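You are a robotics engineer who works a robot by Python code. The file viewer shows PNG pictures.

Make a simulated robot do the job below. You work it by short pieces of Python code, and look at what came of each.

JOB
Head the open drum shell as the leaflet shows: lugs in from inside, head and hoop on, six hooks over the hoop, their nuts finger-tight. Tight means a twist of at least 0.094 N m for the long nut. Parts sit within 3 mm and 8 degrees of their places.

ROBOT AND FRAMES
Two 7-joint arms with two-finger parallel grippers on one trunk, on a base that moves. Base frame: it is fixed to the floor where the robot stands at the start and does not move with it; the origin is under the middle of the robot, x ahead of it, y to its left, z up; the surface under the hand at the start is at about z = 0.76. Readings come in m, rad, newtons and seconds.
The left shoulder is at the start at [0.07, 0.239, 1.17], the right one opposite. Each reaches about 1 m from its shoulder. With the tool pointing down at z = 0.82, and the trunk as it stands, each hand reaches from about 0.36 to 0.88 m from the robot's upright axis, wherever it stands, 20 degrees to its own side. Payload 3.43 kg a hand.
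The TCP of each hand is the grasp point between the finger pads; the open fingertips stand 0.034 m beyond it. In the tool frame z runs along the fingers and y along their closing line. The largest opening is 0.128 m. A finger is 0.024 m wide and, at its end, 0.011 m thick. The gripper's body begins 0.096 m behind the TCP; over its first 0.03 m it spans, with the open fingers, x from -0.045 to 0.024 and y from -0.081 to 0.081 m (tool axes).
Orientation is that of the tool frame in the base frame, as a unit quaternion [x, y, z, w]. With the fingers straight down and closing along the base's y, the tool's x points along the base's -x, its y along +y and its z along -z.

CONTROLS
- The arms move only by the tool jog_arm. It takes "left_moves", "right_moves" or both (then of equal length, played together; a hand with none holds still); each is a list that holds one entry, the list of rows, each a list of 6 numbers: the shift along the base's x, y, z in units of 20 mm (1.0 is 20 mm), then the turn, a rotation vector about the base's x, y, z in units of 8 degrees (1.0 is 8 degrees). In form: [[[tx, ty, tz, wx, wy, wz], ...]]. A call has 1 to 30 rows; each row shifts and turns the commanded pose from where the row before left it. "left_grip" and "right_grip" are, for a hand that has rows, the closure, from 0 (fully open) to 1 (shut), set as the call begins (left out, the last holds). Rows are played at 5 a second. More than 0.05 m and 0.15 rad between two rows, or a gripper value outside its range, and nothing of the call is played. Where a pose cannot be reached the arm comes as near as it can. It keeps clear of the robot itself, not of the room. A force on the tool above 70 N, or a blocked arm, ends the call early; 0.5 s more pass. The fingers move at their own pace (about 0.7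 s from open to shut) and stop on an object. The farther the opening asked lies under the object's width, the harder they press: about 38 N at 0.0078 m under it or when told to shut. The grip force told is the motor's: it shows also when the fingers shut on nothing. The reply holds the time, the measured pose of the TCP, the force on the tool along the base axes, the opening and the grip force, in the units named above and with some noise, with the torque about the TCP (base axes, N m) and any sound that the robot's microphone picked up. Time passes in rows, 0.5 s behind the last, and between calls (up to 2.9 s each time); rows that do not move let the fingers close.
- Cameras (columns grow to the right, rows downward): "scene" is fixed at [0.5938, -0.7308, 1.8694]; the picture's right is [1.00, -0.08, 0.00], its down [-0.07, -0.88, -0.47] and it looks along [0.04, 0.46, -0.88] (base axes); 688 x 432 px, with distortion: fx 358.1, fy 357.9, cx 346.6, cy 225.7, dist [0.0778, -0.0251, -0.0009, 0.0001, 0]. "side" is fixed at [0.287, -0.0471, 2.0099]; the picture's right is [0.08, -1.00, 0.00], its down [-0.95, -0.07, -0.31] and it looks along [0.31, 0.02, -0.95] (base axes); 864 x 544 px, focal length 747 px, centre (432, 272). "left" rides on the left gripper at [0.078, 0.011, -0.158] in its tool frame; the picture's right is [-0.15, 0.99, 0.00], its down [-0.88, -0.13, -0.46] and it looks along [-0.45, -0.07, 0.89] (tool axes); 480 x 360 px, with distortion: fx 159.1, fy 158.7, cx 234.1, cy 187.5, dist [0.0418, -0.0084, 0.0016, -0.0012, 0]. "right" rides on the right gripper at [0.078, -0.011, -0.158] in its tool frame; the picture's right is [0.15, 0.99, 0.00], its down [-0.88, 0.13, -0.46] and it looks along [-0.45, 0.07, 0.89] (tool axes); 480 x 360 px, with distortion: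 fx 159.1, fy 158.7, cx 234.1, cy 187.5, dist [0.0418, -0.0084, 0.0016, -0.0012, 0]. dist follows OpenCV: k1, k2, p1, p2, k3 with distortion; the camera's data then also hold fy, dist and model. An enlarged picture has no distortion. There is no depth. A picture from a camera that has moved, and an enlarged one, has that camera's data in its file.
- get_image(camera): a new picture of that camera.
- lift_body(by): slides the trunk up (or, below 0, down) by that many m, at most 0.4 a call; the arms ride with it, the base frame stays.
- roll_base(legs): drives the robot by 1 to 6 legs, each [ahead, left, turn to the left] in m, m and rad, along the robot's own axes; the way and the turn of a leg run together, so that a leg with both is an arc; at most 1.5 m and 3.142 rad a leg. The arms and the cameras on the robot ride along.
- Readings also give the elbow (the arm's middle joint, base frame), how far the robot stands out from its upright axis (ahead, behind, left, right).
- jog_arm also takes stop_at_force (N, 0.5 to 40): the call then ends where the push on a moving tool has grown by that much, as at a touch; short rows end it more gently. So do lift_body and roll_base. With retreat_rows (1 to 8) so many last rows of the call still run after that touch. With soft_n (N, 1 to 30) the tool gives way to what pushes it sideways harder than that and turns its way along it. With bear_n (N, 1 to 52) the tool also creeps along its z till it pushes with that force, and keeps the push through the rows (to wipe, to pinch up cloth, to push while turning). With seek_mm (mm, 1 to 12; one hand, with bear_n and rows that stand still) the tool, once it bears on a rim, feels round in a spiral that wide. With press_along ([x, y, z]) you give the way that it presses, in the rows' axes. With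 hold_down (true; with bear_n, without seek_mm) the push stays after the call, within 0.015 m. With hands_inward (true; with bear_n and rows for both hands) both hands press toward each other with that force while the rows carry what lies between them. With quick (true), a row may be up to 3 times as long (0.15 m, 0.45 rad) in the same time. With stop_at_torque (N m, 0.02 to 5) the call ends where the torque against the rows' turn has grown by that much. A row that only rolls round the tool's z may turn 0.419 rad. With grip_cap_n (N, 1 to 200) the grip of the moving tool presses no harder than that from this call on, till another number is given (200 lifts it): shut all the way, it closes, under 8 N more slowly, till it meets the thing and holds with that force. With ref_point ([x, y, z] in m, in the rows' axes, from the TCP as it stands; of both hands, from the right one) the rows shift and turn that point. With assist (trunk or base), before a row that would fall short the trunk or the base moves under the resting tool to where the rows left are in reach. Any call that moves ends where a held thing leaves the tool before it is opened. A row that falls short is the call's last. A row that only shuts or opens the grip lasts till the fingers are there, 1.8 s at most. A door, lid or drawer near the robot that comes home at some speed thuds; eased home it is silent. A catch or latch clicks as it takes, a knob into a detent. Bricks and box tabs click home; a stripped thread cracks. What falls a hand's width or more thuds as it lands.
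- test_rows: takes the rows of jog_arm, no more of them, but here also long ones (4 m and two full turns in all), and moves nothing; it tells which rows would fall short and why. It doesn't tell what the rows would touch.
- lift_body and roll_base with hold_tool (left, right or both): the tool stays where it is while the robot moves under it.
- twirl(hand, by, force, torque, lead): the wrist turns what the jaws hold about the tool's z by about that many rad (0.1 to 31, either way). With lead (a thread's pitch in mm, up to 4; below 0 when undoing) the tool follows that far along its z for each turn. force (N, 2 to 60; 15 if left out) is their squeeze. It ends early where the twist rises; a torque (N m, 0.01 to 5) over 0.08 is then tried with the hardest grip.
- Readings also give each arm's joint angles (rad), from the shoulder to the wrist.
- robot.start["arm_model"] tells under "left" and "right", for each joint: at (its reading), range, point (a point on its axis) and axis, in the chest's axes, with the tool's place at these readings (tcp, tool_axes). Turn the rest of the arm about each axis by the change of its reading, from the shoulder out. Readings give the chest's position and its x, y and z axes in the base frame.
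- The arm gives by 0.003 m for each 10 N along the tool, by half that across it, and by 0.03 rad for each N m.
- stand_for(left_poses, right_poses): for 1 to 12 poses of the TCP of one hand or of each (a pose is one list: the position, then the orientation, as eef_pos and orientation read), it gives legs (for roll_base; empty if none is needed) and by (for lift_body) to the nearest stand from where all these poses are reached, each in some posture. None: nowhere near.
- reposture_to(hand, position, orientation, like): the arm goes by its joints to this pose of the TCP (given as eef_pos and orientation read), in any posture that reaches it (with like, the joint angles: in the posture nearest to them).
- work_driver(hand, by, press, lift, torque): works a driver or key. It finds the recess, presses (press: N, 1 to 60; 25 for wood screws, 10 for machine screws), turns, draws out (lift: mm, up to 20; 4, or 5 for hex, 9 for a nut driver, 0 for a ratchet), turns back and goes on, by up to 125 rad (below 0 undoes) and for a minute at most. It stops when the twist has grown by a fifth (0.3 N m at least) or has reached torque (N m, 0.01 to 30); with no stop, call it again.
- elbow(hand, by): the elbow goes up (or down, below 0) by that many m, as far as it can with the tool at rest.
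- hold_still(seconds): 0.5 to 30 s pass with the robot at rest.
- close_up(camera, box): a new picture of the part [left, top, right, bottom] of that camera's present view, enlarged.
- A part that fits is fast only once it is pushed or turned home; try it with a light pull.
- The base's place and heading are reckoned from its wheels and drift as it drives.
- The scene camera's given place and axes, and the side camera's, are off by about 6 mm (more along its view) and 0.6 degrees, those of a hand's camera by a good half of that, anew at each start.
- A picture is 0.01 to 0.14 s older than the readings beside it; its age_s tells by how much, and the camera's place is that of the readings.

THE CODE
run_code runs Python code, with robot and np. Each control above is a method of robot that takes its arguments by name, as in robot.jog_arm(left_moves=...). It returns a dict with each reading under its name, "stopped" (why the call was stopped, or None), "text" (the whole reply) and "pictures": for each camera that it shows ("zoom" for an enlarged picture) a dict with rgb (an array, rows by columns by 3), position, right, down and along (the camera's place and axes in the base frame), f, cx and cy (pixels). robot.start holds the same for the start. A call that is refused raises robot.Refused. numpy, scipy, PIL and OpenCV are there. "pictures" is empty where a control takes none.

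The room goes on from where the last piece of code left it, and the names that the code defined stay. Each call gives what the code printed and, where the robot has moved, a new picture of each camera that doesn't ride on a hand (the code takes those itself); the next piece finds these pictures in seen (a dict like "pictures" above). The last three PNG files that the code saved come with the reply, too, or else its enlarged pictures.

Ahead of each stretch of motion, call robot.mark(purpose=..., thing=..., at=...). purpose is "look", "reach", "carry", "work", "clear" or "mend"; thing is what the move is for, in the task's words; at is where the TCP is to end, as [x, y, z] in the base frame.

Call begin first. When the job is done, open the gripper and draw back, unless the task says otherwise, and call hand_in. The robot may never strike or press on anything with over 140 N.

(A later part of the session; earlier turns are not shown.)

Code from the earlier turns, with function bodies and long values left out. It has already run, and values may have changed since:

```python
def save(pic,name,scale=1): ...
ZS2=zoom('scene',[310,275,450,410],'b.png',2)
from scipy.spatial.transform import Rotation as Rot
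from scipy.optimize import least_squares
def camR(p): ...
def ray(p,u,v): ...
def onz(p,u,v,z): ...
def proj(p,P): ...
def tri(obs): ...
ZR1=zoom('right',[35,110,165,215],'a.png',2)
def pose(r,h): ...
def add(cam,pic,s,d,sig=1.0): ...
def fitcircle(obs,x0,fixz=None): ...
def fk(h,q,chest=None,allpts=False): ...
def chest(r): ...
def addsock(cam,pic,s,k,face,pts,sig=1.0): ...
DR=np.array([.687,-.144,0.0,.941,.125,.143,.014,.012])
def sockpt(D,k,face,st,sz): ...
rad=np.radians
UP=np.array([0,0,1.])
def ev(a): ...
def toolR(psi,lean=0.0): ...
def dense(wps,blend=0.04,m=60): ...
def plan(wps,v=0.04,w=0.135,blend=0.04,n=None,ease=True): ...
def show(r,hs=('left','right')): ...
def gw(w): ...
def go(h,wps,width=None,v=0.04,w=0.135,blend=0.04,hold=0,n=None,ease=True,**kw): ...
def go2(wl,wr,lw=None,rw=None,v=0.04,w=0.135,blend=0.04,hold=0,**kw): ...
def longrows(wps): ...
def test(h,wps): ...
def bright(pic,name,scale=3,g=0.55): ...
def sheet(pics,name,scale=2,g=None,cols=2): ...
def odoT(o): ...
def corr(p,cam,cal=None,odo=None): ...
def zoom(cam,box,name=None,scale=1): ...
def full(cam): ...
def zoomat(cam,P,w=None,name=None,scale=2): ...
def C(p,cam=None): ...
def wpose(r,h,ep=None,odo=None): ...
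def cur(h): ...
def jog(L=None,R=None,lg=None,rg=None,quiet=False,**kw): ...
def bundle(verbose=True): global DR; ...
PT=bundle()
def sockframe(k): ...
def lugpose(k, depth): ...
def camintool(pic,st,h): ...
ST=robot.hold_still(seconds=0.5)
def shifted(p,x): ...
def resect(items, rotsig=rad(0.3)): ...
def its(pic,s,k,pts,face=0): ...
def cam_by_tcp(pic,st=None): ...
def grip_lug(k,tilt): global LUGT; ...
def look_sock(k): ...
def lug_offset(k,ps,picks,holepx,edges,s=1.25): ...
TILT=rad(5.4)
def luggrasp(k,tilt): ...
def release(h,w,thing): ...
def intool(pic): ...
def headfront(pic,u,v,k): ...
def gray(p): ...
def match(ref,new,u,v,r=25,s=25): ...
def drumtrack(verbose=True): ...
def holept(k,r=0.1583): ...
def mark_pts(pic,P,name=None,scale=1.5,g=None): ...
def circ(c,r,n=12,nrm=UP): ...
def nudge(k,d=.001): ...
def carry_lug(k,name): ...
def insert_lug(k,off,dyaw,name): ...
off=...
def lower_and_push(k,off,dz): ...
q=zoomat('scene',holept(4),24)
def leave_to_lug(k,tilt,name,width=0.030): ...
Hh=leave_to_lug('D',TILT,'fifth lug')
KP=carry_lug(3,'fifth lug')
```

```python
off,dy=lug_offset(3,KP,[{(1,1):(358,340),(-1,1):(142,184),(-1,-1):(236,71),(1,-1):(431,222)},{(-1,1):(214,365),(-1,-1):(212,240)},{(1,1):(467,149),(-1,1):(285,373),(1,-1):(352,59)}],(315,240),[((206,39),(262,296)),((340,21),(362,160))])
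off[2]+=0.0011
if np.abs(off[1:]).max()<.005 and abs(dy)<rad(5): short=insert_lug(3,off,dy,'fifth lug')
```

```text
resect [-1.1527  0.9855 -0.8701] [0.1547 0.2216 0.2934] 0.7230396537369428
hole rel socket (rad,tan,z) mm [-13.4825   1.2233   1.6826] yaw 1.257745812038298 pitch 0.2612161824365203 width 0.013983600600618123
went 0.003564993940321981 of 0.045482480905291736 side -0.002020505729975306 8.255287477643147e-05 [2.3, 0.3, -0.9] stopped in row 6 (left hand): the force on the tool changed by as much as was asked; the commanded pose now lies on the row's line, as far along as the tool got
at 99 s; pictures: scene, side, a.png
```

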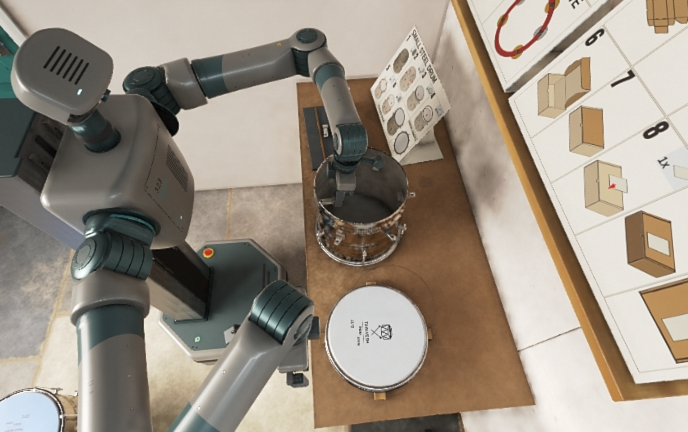

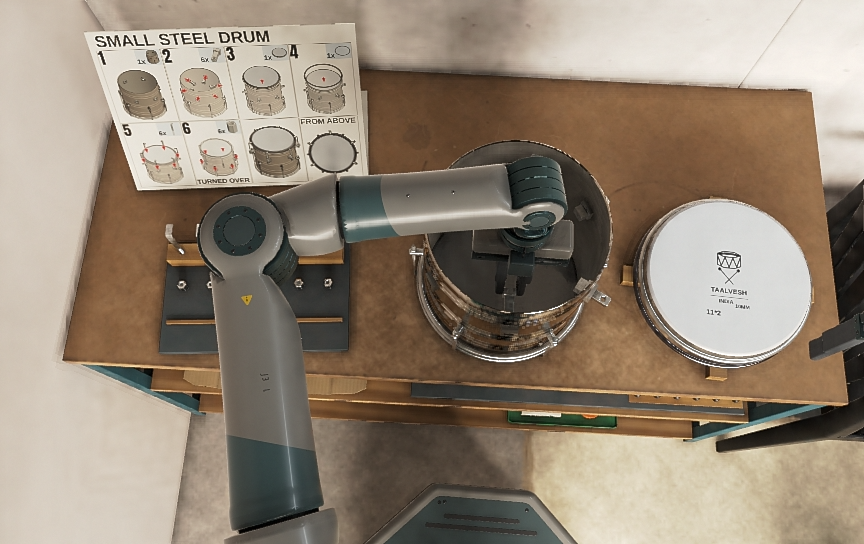

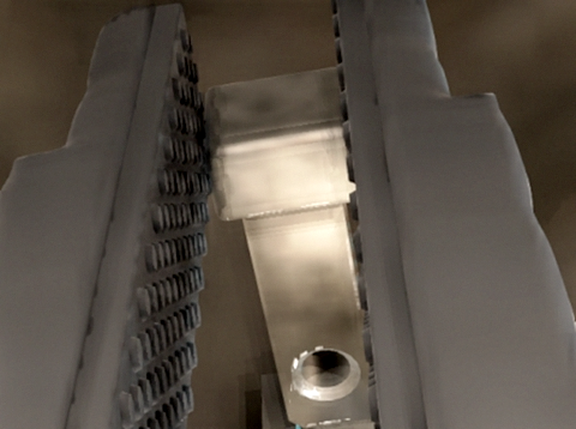

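```python
KP=look_sock(3); print(ST['left_eef_pos'],ST['left_ft_force'],ST['left_ft_torque'])
```

```text
2 [[361.0, 360.0], [138.0, 203.0], [235.0, 91.0], [434.0, 241.0]]
3 [[429.0, 350.0], [212.0, 380.0], [209.0, 255.0], [410.0, 227.0]]
4 [[453.0, 152.0], [272.0, 386.0], [174.0, 287.0], [331.0, 67.0]]
[0.622, -0.1436, 0.9696] [2.3, 0.3, -0.9] [-0.04, -0.07, 0.03]
at 99 s; pictures: a.png
```

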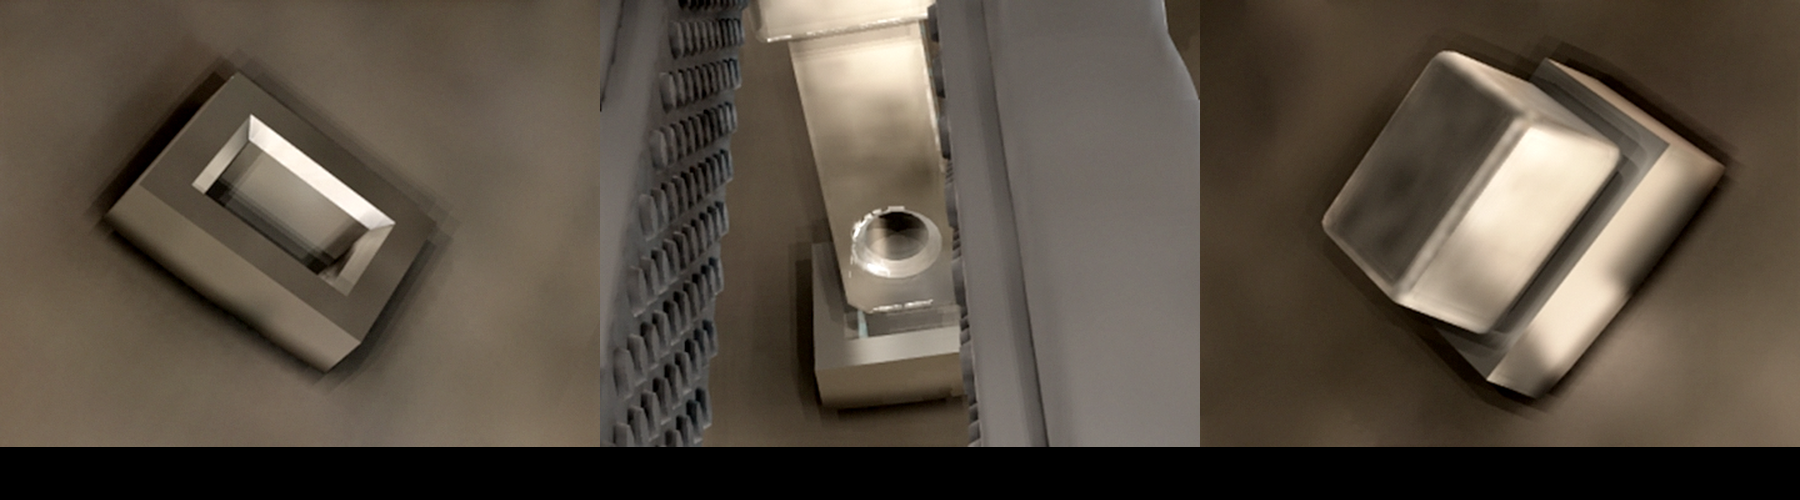

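```python
off,dy=lug_offset(3,KP,[{(1,1):(361,342),(-1,1):(140,185),(-1,-1):(235,72),(1,-1):(435,221)},{(-1,1):(216,370),(-1,-1):(212,244)},{(1,1):(469,143),(-1,1):(287,379),(1,-1):(347,57)}],(296,243),[((188,42),(245,300)),((321,24),(343,160))])
sp,a=sockframe(3); e=ev(a); t=np.cross(UP,e); p1=cur('left')[0]
robot.mark(purpose='mend',thing='fifth lug',at=(p1-t*off[1]-UP*off[2]).tolist())
jog(L=[np.r_[(-e*.001-t*off[1]*.8-UP*(off[2]+.0002))/.02,0,0,0]],quiet=True); d=cur('left')[0]-p1; print(d@e,d@t,d[2],ST['left_ft_force'])
KP=look_sock(3)
```

```text
resect [-0.8491  1.1055 -0.4896] [0.1321 0.1974 0.2944] 0.8084415976985424
hole rel socket (rad,tan,z) mm [-10.8579  -1.3099  -1.3853] yaw 0.21864289956499858 pitch -0.15471711271212238 width 0.013849337020318169
-7.385538216351172e-05 0.0022010327990571953 0.0011999999999999789 [0.8, -0.6, -0.7]
2 [[360.0, 359.0], [141.0, 205.0], [236.0, 94.0], [433.0, 241.0]]
3 [[427.0, 348.0], [213.0, 378.0], [211.0, 254.0], [410.0, 226.0]]
4 [[448.0, 154.0], [271.0, 384.0], [176.0, 284.0], [331.0, 68.0]]
at 100 s; pictures: scene, side, a.png
```

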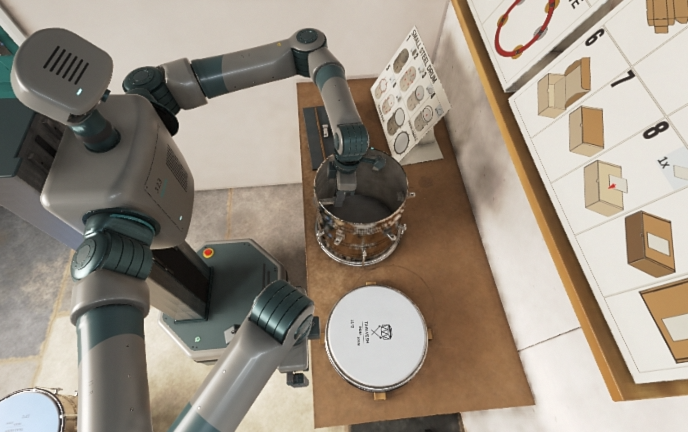

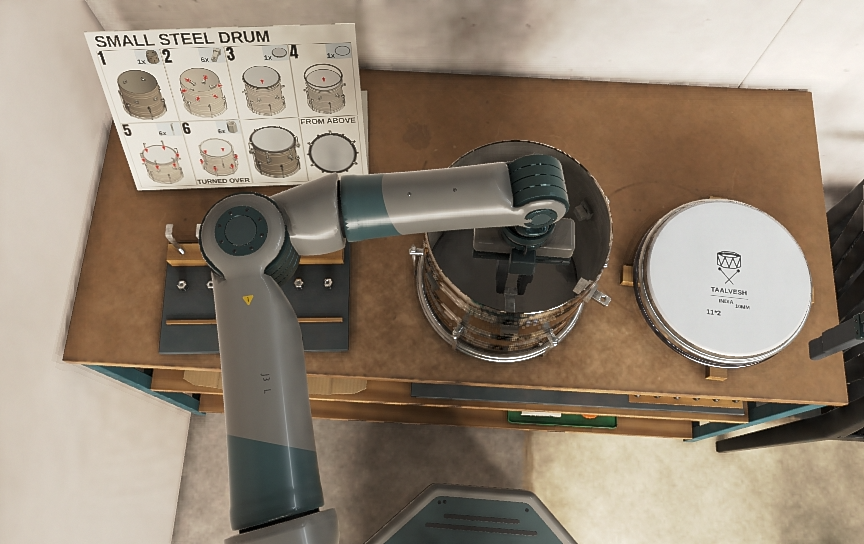

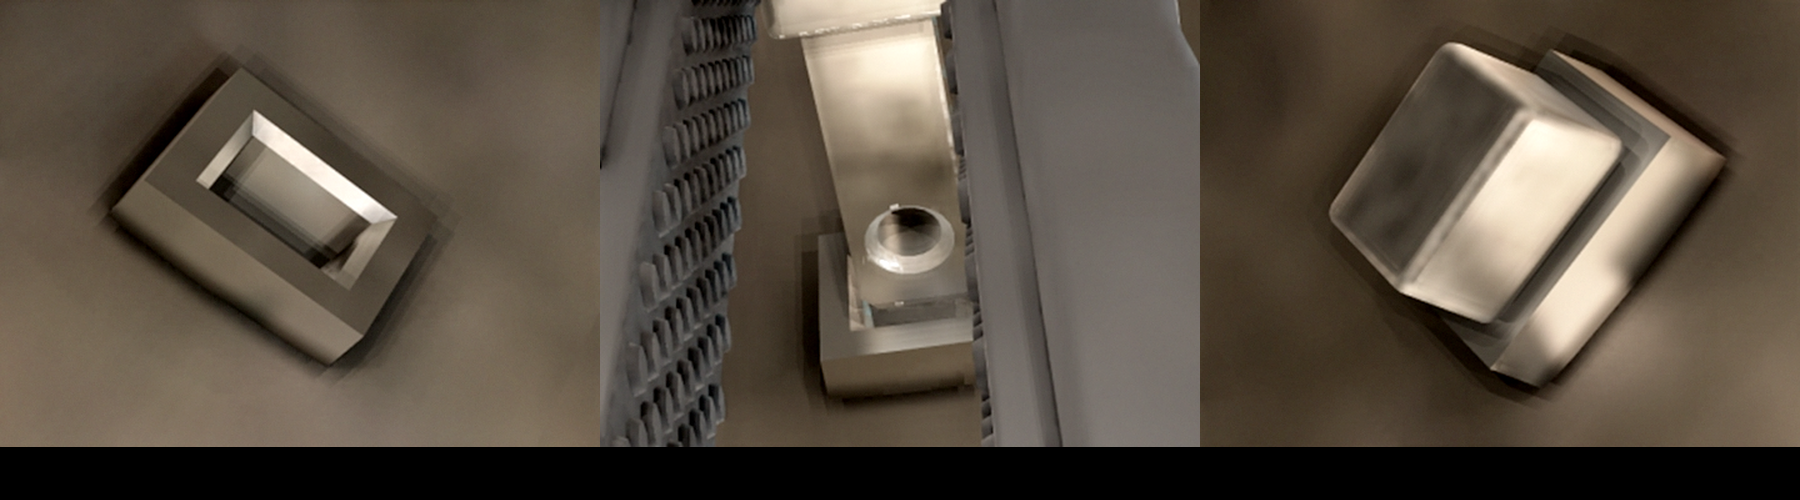

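```python
off,dy=lug_offset(3,KP,[{(1,1):(364,335),(-1,1):(144,180),(-1,-1):(238,68),(1,-1):(437,216)},{(-1,1):(222,361),(-1,-1):(218,237)},{(1,1):(472,136),(-1,1):(293,368),(1,-1):(351,49)}],(309,239),[((201,38),(258,296)),((334,20),(356,156))])
off[1]*=.5; off[2]*=.8
if np.abs(off[1:]).max()<.002: short=insert_lug(3,off,0,'fifth lug')
```

```text
resect [-1.4086  2.3351 -0.4081] [-0.015   0.2433  0.3379] 0.7241276371848264
hole rel socket (rad,tan,z) mm [-11.7443  -0.3528   0.3109] yaw 0.2704566392421655 pitch 0.007864599813588778 width 0.013878418866057531
went 0.043306448534901405 of 0.04374433379622199 side 0.00010910833275860532 0.0007487018539925616 [-0.8, -0.2, 0.3] stopped in row 18 (left hand): the force on the tool changed by as much as was asked; the commanded pose now lies on the row's line, as far along as the tool got
at 104 s; pictures: scene, side, a.png
```

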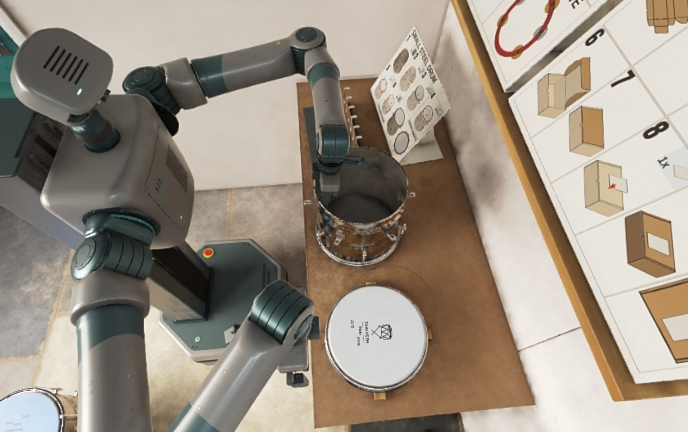

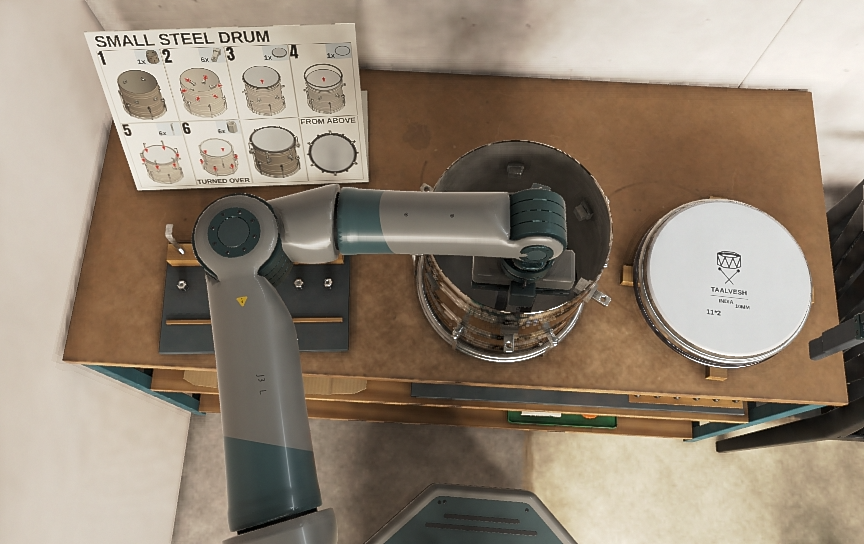

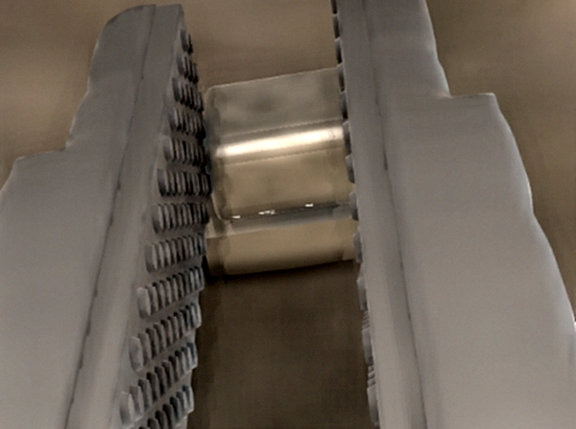

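```python
release('left',.030,'fifth lug')
Hh=leave_to_lug('C',TILT,'sixth lug')
```

```text
hover err [ 0.0002 -0.001   0.0003]
err [ 0.0018 -0.     -0.0001] [-0.0733 -0.024  -0.2069] None [1.4, 1.272, -1.707, 1.819, 1.482, -1.264, -0.969]
[[368.1348 399.8071]
 [338.1442 248.2524]]
at 111 s; pictures: scene, side, a.png
```

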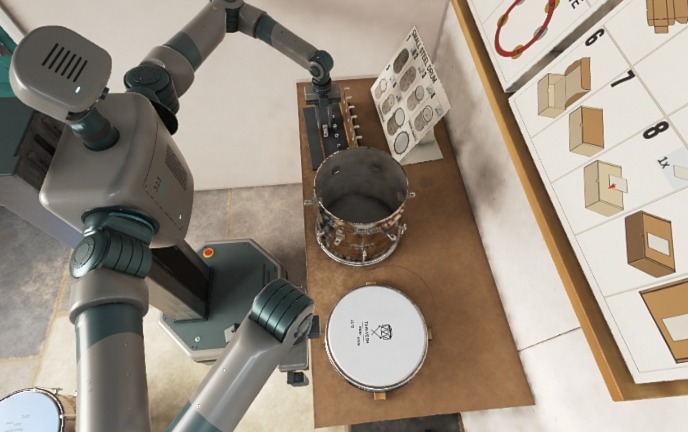

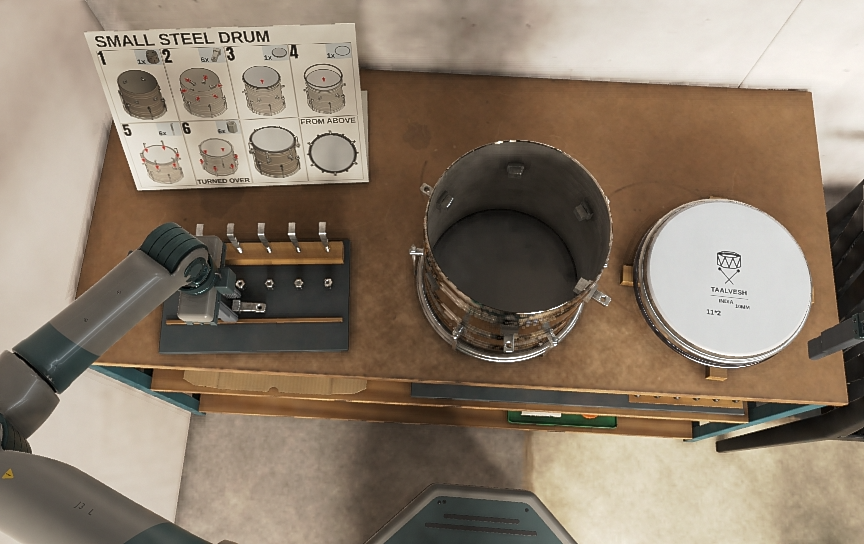

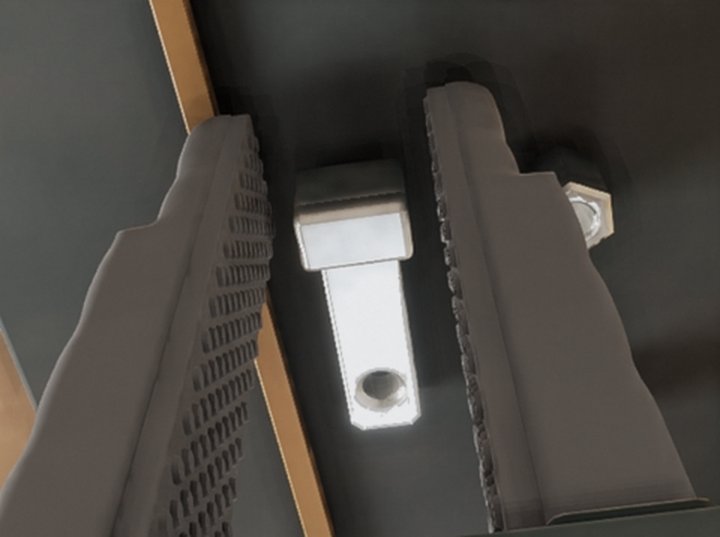

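```python
print(headfront(Hh,358/1.5,265/1.5,'C'))
grip_lug('C',TILT)
DR[:3]=[0.686,-0.1438,0.0071]
KP=carry_lug(2,'sixth lug')
```

```text
[-0.0153  0.0001  0.0231]
left [0.5953 0.3146 0.8116] F [-0.1, -0.2, 0.1] T [-0.01, 0.0, 0.0] w 0.019 37.7 q [ 1.4   1.27 -1.71  1.82  1.48 -1.26 -0.97]
t 112.0 stop None ["left joints allow a turn about the tool's z of: [1.92, -3.84]"]
cam(tcp)-cam [-0.3349 -1.0685  0.3291]
{'hole': array([-0.046 ,  0.    ,  0.0357]), 'up': array([-0.1405,  0.0007, -0.9901]), 'ax': array([-1.,  0.,  0.]), 'n': array([ 0.0252,  0.5702, -0.8211]), 'd': np.float64(-0.1692098381528761)}
every row is in reach
left [ 0.6542 -0.0916  0.97  ] F [0.1, -0.1, -0.2] T [-0.01, -0.04, -0.02] w 0.019 38.0 q [ 1.66  0.39 -1.6   1.72  1.69 -1.69 -2.84]
t 119.9 stop None ["left joints allow a turn about the tool's z of: [0.0, -6.283]"]
err [ 0.0006 -0.0012 -0.0007] [-0.2324 -0.0466  0.2638]
1 [[358.0, 360.0], [140.0, 201.0], [238.0, 91.0], [434.0, 243.0]]
2 [[424.0, 351.0], [209.0, 376.0], [209.0, 252.0], [408.0, 228.0]]
3 [[450.0, 158.0], [270.0, 383.0], [177.0, 281.0], [334.0, 70.0]]
at 120 s; pictures: scene, side, a.png
```

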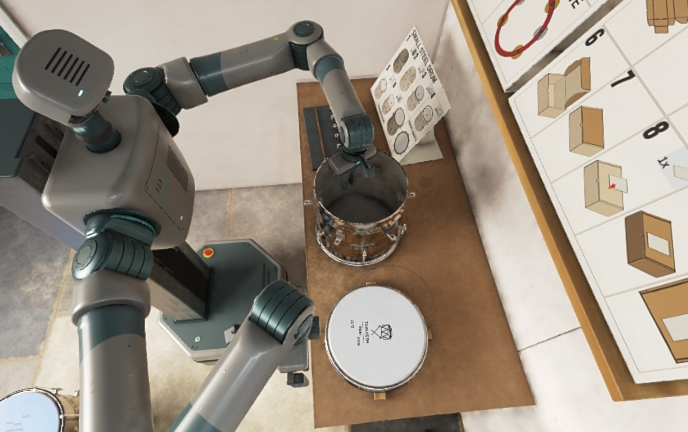

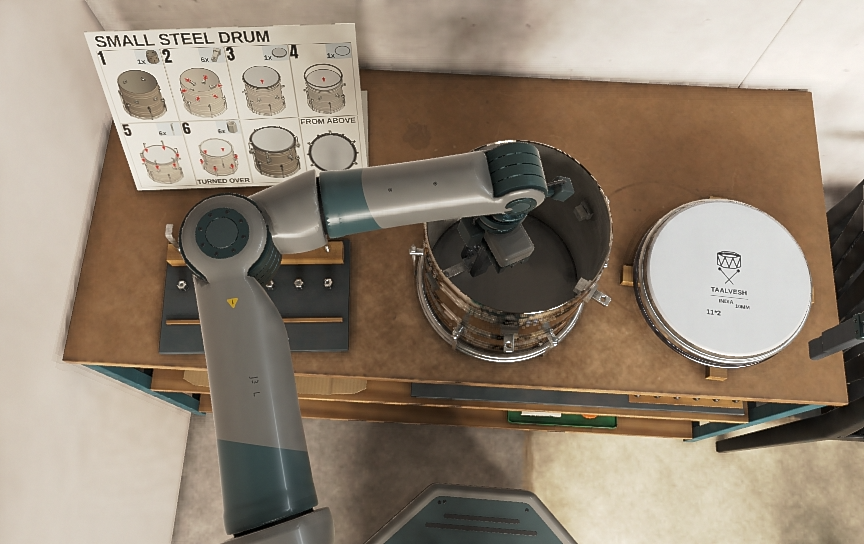

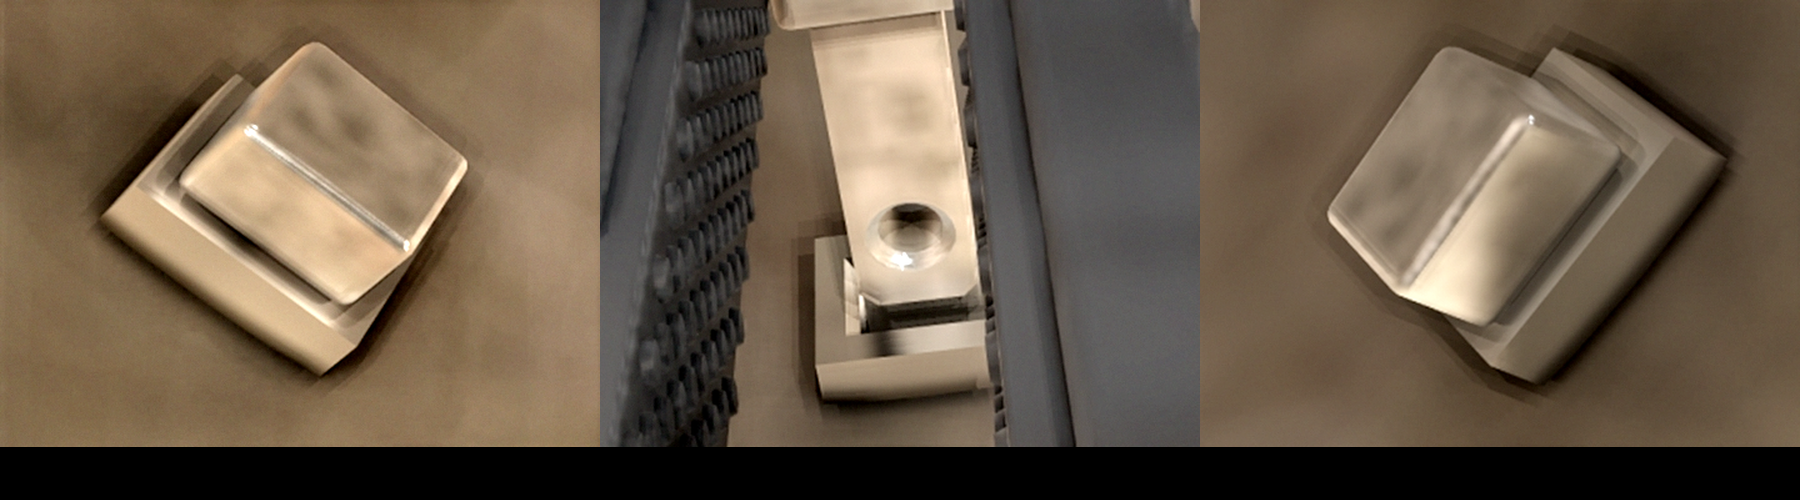

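```python
off,dy=lug_offset(2,KP,[{(1,1):(356,344),(-1,1):(136,183),(-1,-1):(238,74)},{(-1,1):(217,365),(-1,-1):(215,238)},{(1,1):(473,136),(-1,1):(290,365),(1,-1):(354,47)}],(311,236),[((211,29),(258,292)),((345,12),(378,282))])
off[2]+=.0004; off[1]*=.6
if np.abs(off[1:]).max()<.004: short=insert_lug(2,off,dy*.7,'sixth lug')
```

```text
resect [-0.3499  2.1967 -0.7996] [ 0.1139 -0.0265 -0.0359] 0.8147623223805375
hole rel socket (rad,tan,z) mm [-12.9848   0.3605   0.666 ] yaw -0.6834506453988127 pitch -0.011585767799822401 width 0.013796502255968554
went 0.004112894788560562 of 0.04498480724521157 side 0.0005413998266143572 0.001165955044788336 [-0.7, 0.1, 1.5] stopped in row 6 (left hand): the force on the tool changed by as much as was asked; the commanded pose now lies on the row's line, as far along as the tool got
at 122 s; pictures: scene, side, a.png
```

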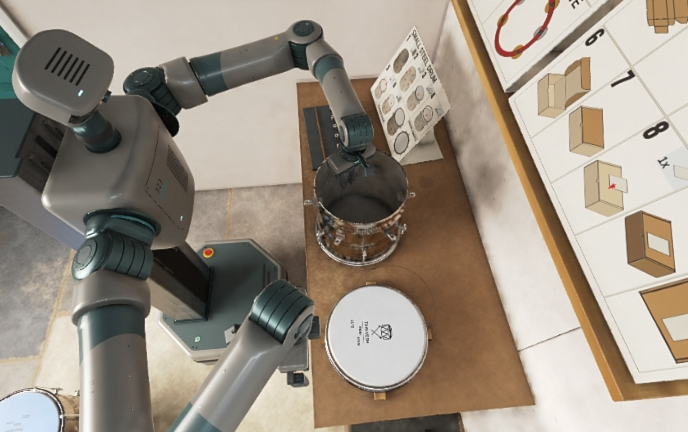

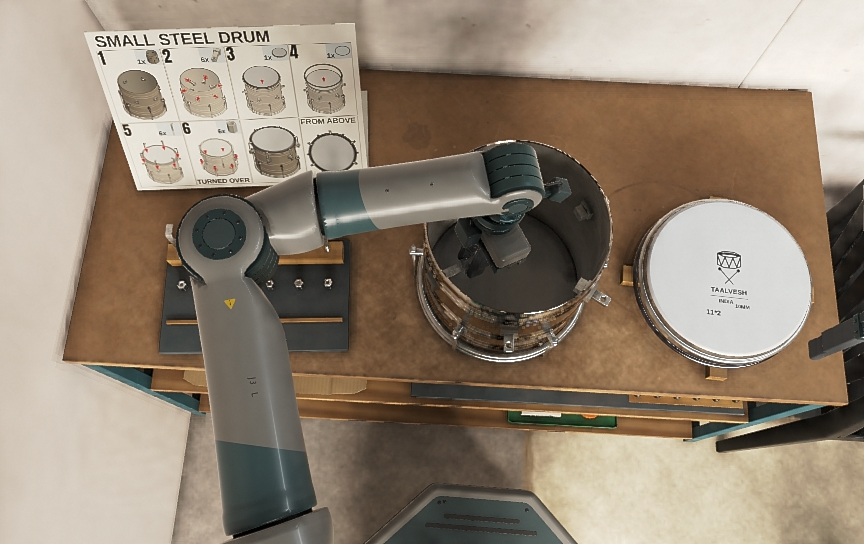

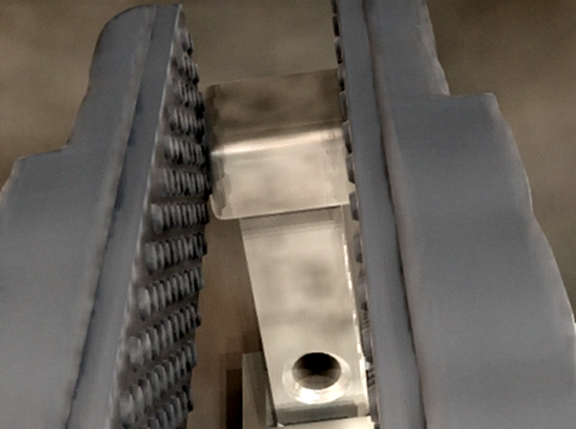

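```python
KP=look_sock(2); print(ST['left_eef_pos'],ST['left_ft_force'],ST['left_ft_torque'])
```

```text
1 [[361.0, 363.0], [137.0, 200.0], [237.0, 89.0], [437.0, 245.0]]
2 [[427.0, 352.0], [209.0, 378.0], [208.0, 254.0], [409.0, 229.0]]
3 [[455.0, 154.0], [269.0, 386.0], [172.0, 285.0], [334.0, 68.0]]
[0.6522, -0.088, 0.9701] [-0.7, 0.1, 1.5] [0.1, 0.03, -0.04]
at 122 s; pictures: a.png
```

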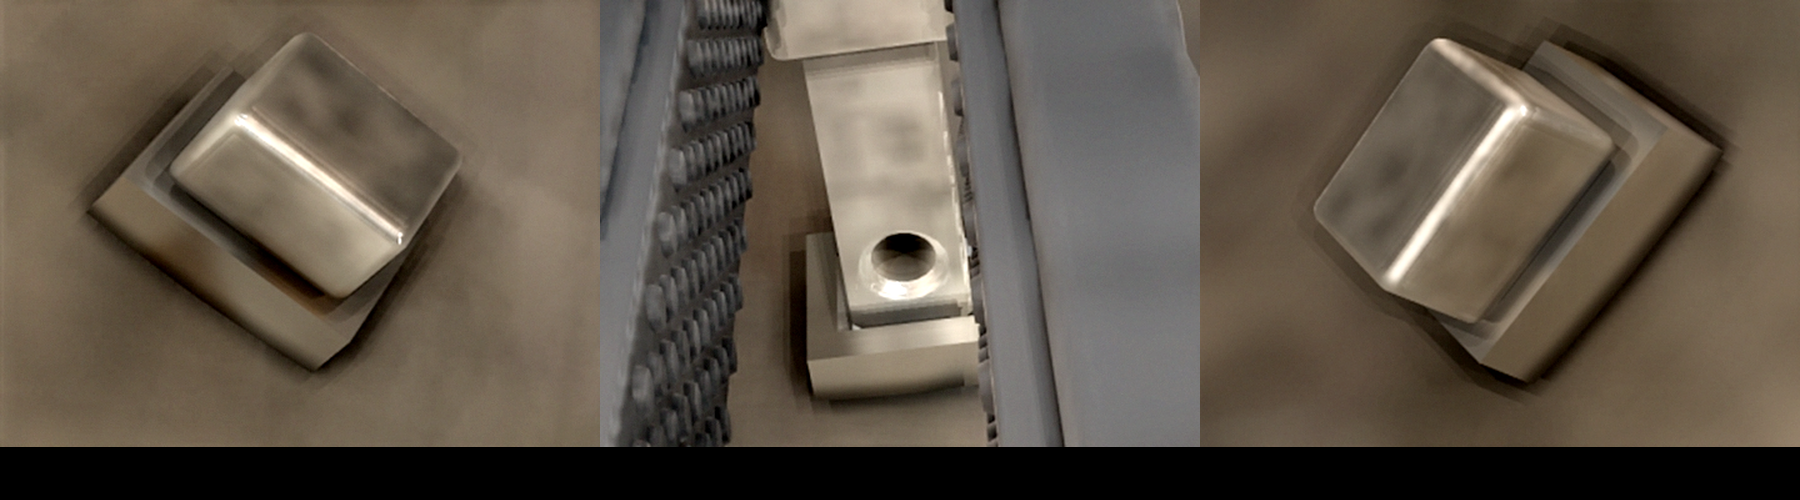

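```python
off,dy=lug_offset(2,KP,[{(1,1):(350,341),(-1,1):(126,175),(-1,-1):(230,67)},{(-1,1):(208,360),(-1,-1):(206,235)},{(1,1):(467,127),(-1,1):(279,360),(1,-1):(345,41)}],(304,265),[((203,60),(250,318)),((338,42),(371,308))])
if off[2]<0.0003: lower_and_push(2,off,+0.0008)
```

```text
resect [-1.2474  2.0142 -0.3513] [ 0.1595 -0.023  -0.02  ] 0.8376689094302865
hole rel socket (rad,tan,z) mm [-8.1081 -0.2325  0.8224] yaw -0.5489861369342515 pitch 0.41664668672298194 width 0.01392001396554439
at 122 s; pictures: none, as the robot has not moved
```

```python
lower_and_push(2,off,+0.0002)
ims=[mark_pts(zoomat('scene',holept(k),24),circ(holept(k),.005),scale=.7) for k in(0,3,4,5)]+[mark_pts(zoomat('side',holept(k),40),circ(holept(k),.005),scale=.55) for k in(1,2)]; sheet(ims,'b.png',1,cols=3)
```

```text
went 0.03922884757642279 of 0.040108060121702226 -0.0005172212541926188 0.000300000000000078 [-0.4, -2.2, 0.0] stopped in row 20 (left hand): the force on the tool changed by as much as was asked; the commanded pose now lies on the row's line, as far along as the tool got
at 126 s; pictures: scene, side, a.png, b.png
```

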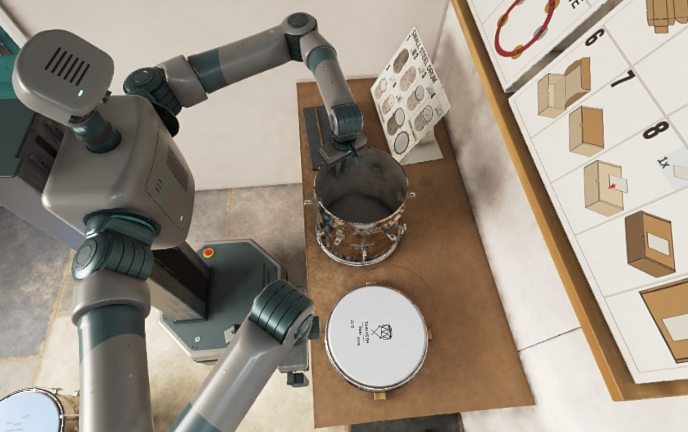

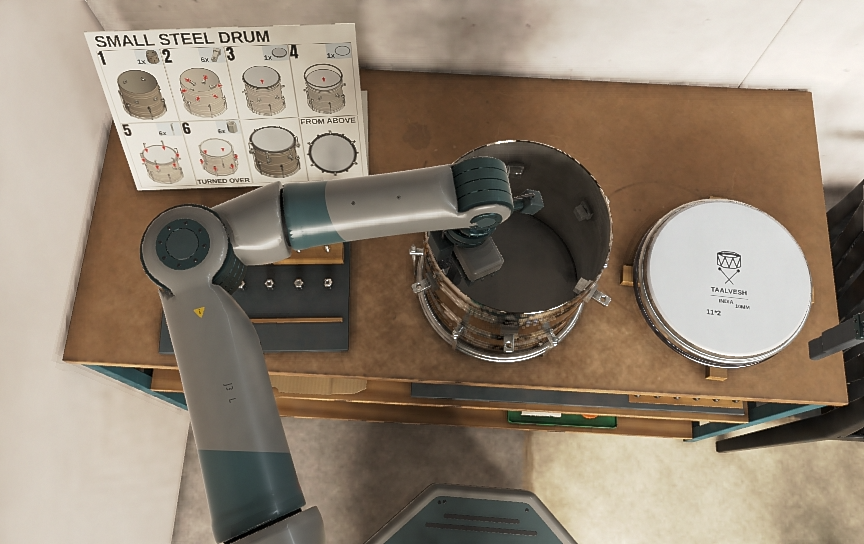

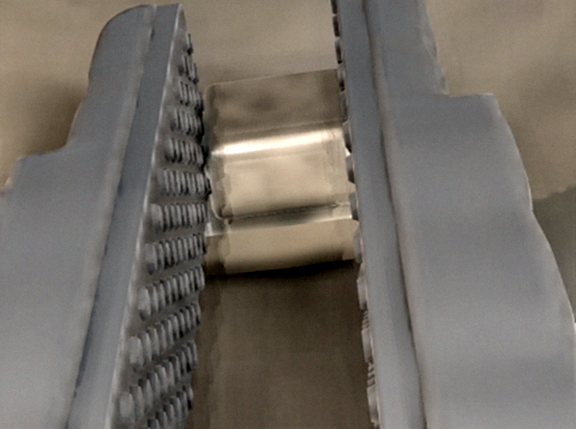

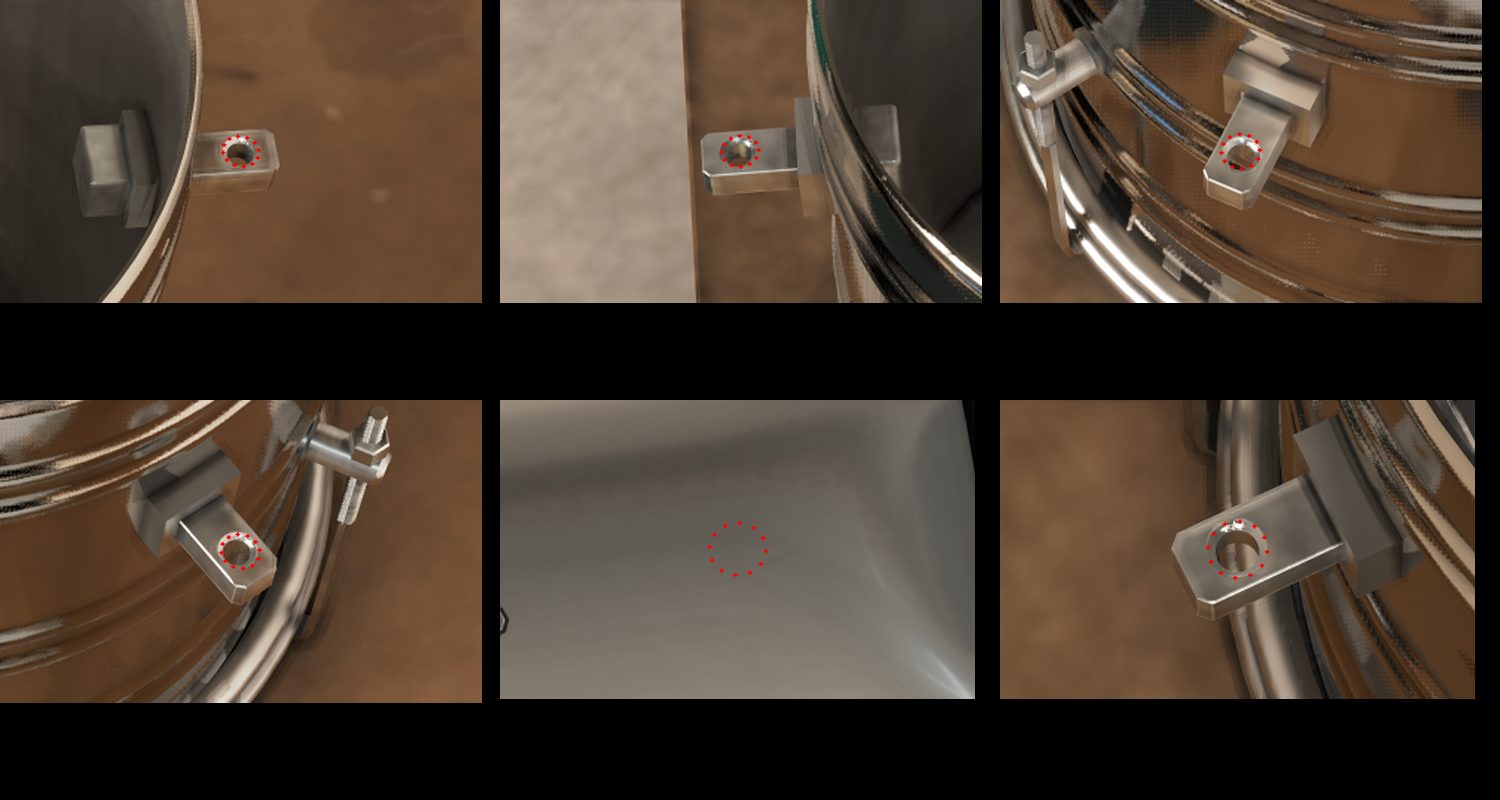

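```python
HC=np.array([.702,-.517,0])
E1=zoomat('side',HC+[0,.15,.80],60); E2=zoomat('side',HC+[-.15,0,.80],60); E3=zoomat('scene',HC+[0,-.15,.80],40); E4=zoomat('right',HC+[-.15,0,.80],50)
sheet([E1,E2],'a.png',1.0); sheet([E3],'b.png',1.5); sheet([E4],'c.png',2)
```

```text
at 126 s; pictures: a.png, b.png, c.png
```

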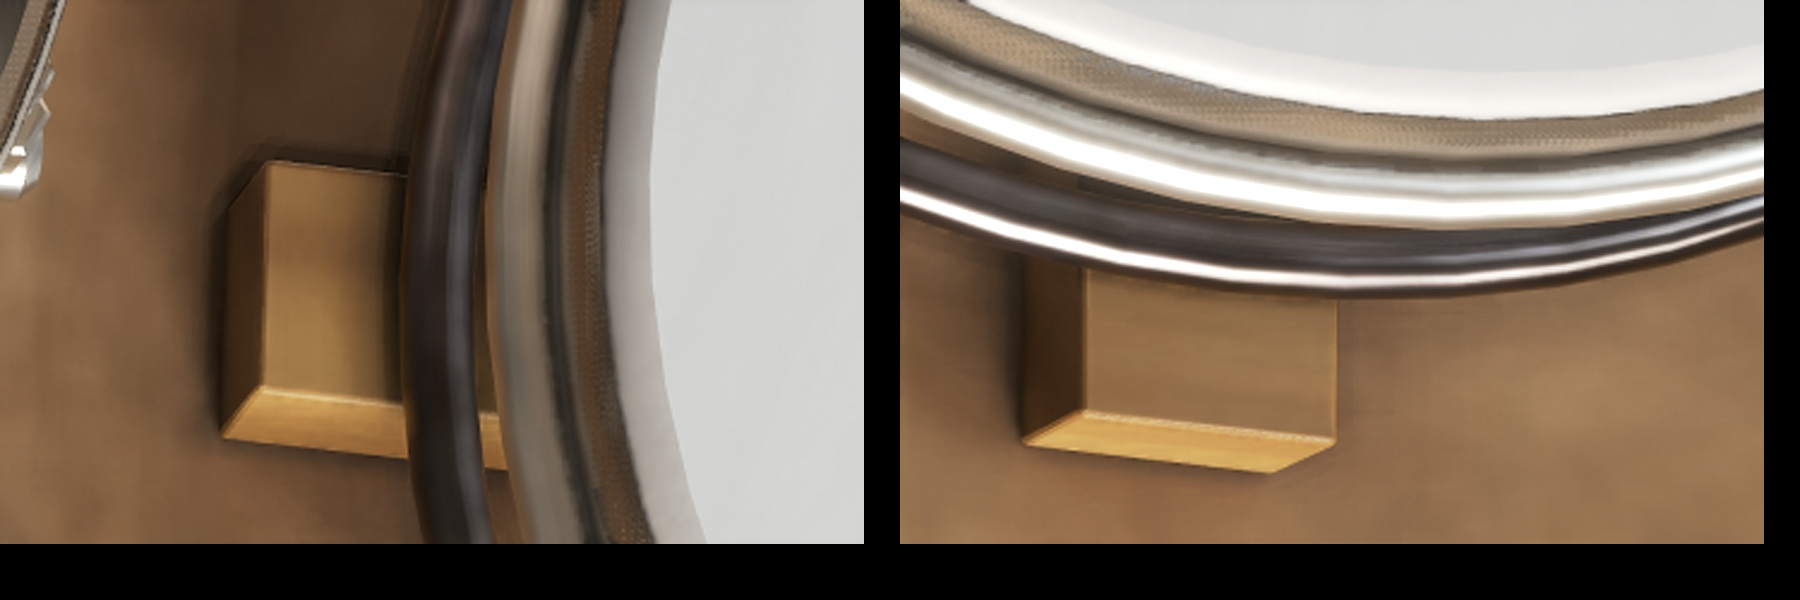

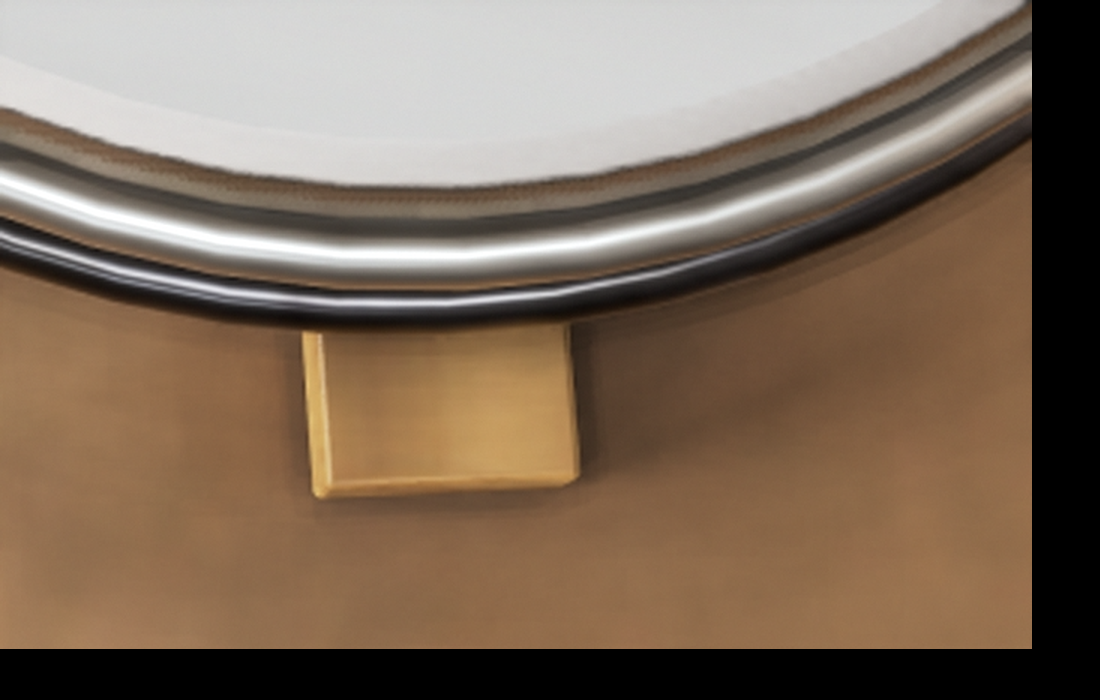

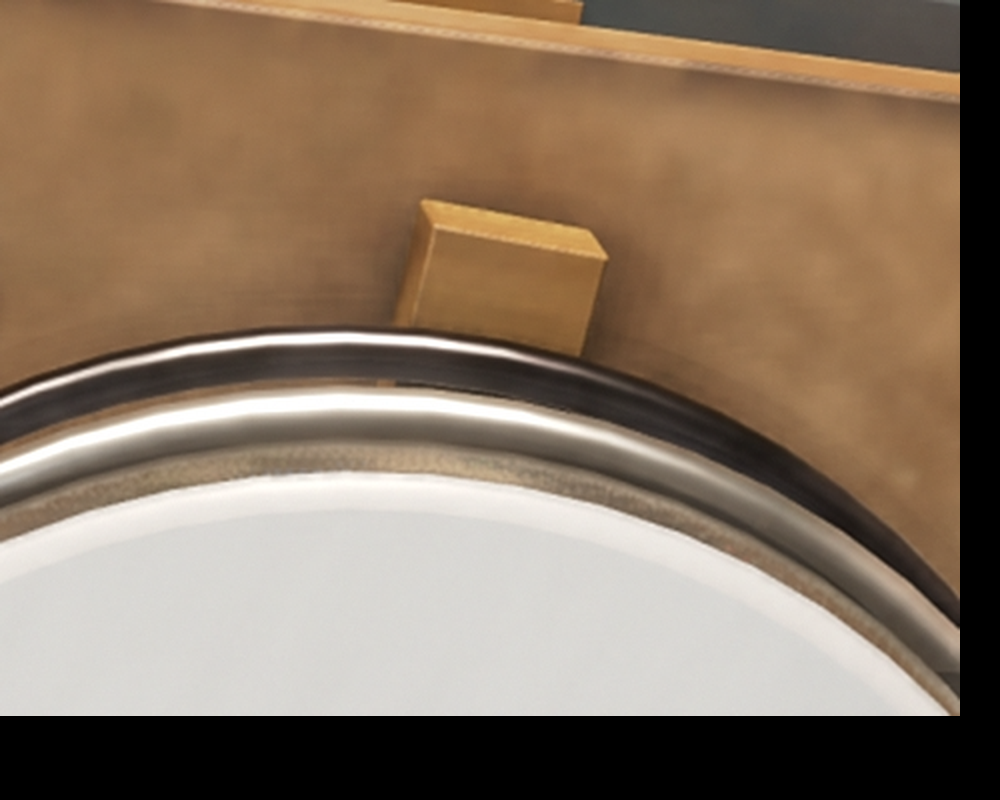

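```python
def raycirc(p,u,v,c,R):
    o,d=ray(p,u,v); a=np.linspace(0,2*np.pi,1441); Q=np.c_[c[0]+R*np.cos(a),c[1]+R*np.sin(a),np.full_like(a,c[2])]
    w=Q-o; w=w-np.outer(w@d,d); D=np.linalg.norm(w,axis=1); i=D.argmin()
    aa=np.linspace(a[i]-.005,a[i]+.005,41); Q=np.c_[c[0]+R*np.cos(aa),c[1]+R*np.sin(aa),np.full_like(aa,c[2])]
    w=Q-o; w=w-np.outer(w@d,d); D=np.linalg.norm(w,axis=1); i=D.argmin()
    return D[i]*np.sign(-w[i]@(Q[i]-c))
def fittorus(obs,x0,fixr=None):
    f=lambda x:[raycirc(p,u,v,x[:3],x[3])-s*(x[4] if fixr is None else fixr) for p,u,v,s in obs]
    s=least_squares(f,x0,x_scale=1e-3,diff_step=1e-4,loss='soft_l1',f_scale=.0005); print(s.x,(s.fun*1000).round(1)); return s.x
ZR1['cam']='right';ZS2['cam']='scene'
def O(p,s,pts,sg=1): return [(C(p),u/s,v/s,sg) for u,v in pts]
hoop=fittorus(O(E1,1,[(432,0),(403,272),(418,540)])+O(E1,1,[(486,185),(476,400),(493,540)],-1)+O(E2,1,[(0,214),(200,268),(450,297),(863,232)])+O(E2,1,[(0,138),(200,200)],-1)+O(E3,1.5,[(0,268),(400,331),(1030,133)])+O(E4,2,[(0,392),(330,326),(650,385),(958,600)])+O(E4,2,[(380,379)],-1)+O(ZR1,2,[(410,100),(640,200),(790,430)])+O(ZR1,2,[(773,430)],-1),[.70,-.517,.79,.142,.0045])
ring=fittorus(O(E1,1,[(512,0),(486,250),(510,470)])+O(E2,1,[(0,110),(300,208),(550,230),(863,190)])+O(E3,1.5,[(0,213),(400,290),(1030,95)])+O(E4,2,[(0,445),(370,388),(958,630)])+O(ZS2,2,[(660,62),(330,400),(999,400)])+O(ZR1,2,[(350,113),(765,470)]),[.70,-.517,.81,.142,.005],0.005)
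ringin=fittorus(O(E1,1,[(600,0),(563,250),(600,510)])+O(E2,1,[(0,30),(550,158),(863,122)])+O(E3,1.5,[(400,218)])+O(E4,2,[(370,440)]),[.70,-.517,.815,.137,0],0)
col=fittorus(O(E1,1,[(625,0),(603,220),(655,540)])+O(E2,1,[(160,0),(600,120),(863,88)])+O(E3,1.5,[(0,105),(400,187),(1030,0)])+O(E4,2,[(0,540),(370,470),(958,715)]),[.70,-.517,.82,.135,0],0)
top=fittorus(O(E1,1,[(670,0),(650,200),(706,540)])+O(E2,1,[(265,0),(620,72),(863,45)])+O(E3,1.5,[(0,55),(400,138),(935,0)])+O(E4,2,[(0,583),(360,510),(905,715)]),[.70,-.517,.828,.13,0],0)
print(PT['b0'],PT['b1'])
print('block',tri([(C(E2),185,410),(C(E4),607/2,257/2)]),tri([(C(E2),437,440),(C(E4),433/2,222/2)]),tri([(C(E2),122,443),(C(E4),590/2,229/2)]))
print([onz(C(E1),u,v,.782) for u,v in((270,162),(263,386))],[onz(C(E3),u/1.5,v/1.5,.782) for u,v in((330,497),(580,482))])
```

```text
[ 0.702  -0.5169  0.7816  0.1448  0.0041] [ 1.6 -0.3  0.4 -0.9 -0.3  0.1  0.2 -0.1  0.1 -0.   0.2  0.4  0.9  0.2 -0.6 -0.5 -0.2 -0.4 -0.1 -0.3  0.8 -0.9  0.1  0.4]
[ 0.7017 -0.5172  0.8081  0.1411  0.005 ] [ 0.1 -0.2 -0.5 -0.2  0.2 -0.1 -0.4  0.   0.2 -1.3  0.6 -0.8  0.  -0.1  1.   0.3  0.2  1.4]
[ 0.7016 -0.518   0.8103  0.1379  0.    ] [-0.3  0.4 -0.1  0.3 -0.   0.1  0.1 -0.5]
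[ 0.7015 -0.517   0.8259  0.1369  0.    ] [-0.1  0.1  0.1 -4.3 -0.2 -0.8  0.1  0.1 -0.2  0.6  0.3  0.6]
[ 0.7018 -0.517   0.8283  0.1321  0.    ] [ 0.1  0.1  0.1 -2.4 -0.  -0.   0.4  0.1 -0.6  0.2 -0.   0.1]
[ 0.7119 -0.502   0.8253] [ 0.7107 -0.5329  0.8253]
block (array([ 0.538 , -0.496 ,  0.7786]), [0.0001, 0.0001]) (array([ 0.5368, -0.5252,  0.7779]), [0.0003, 0.0003]) (array([ 0.5377, -0.4957,  0.7588]), [0.0, 0.0])
[array([ 0.7206, -0.3523,  0.782 ]), array([ 0.6922, -0.3514,  0.782 ])] [array([ 0.6802, -0.6823,  0.782 ]), array([ 0.7093, -0.683 ,  0.782 ])]
at 126 s; pictures: none, as the robot has not moved
```

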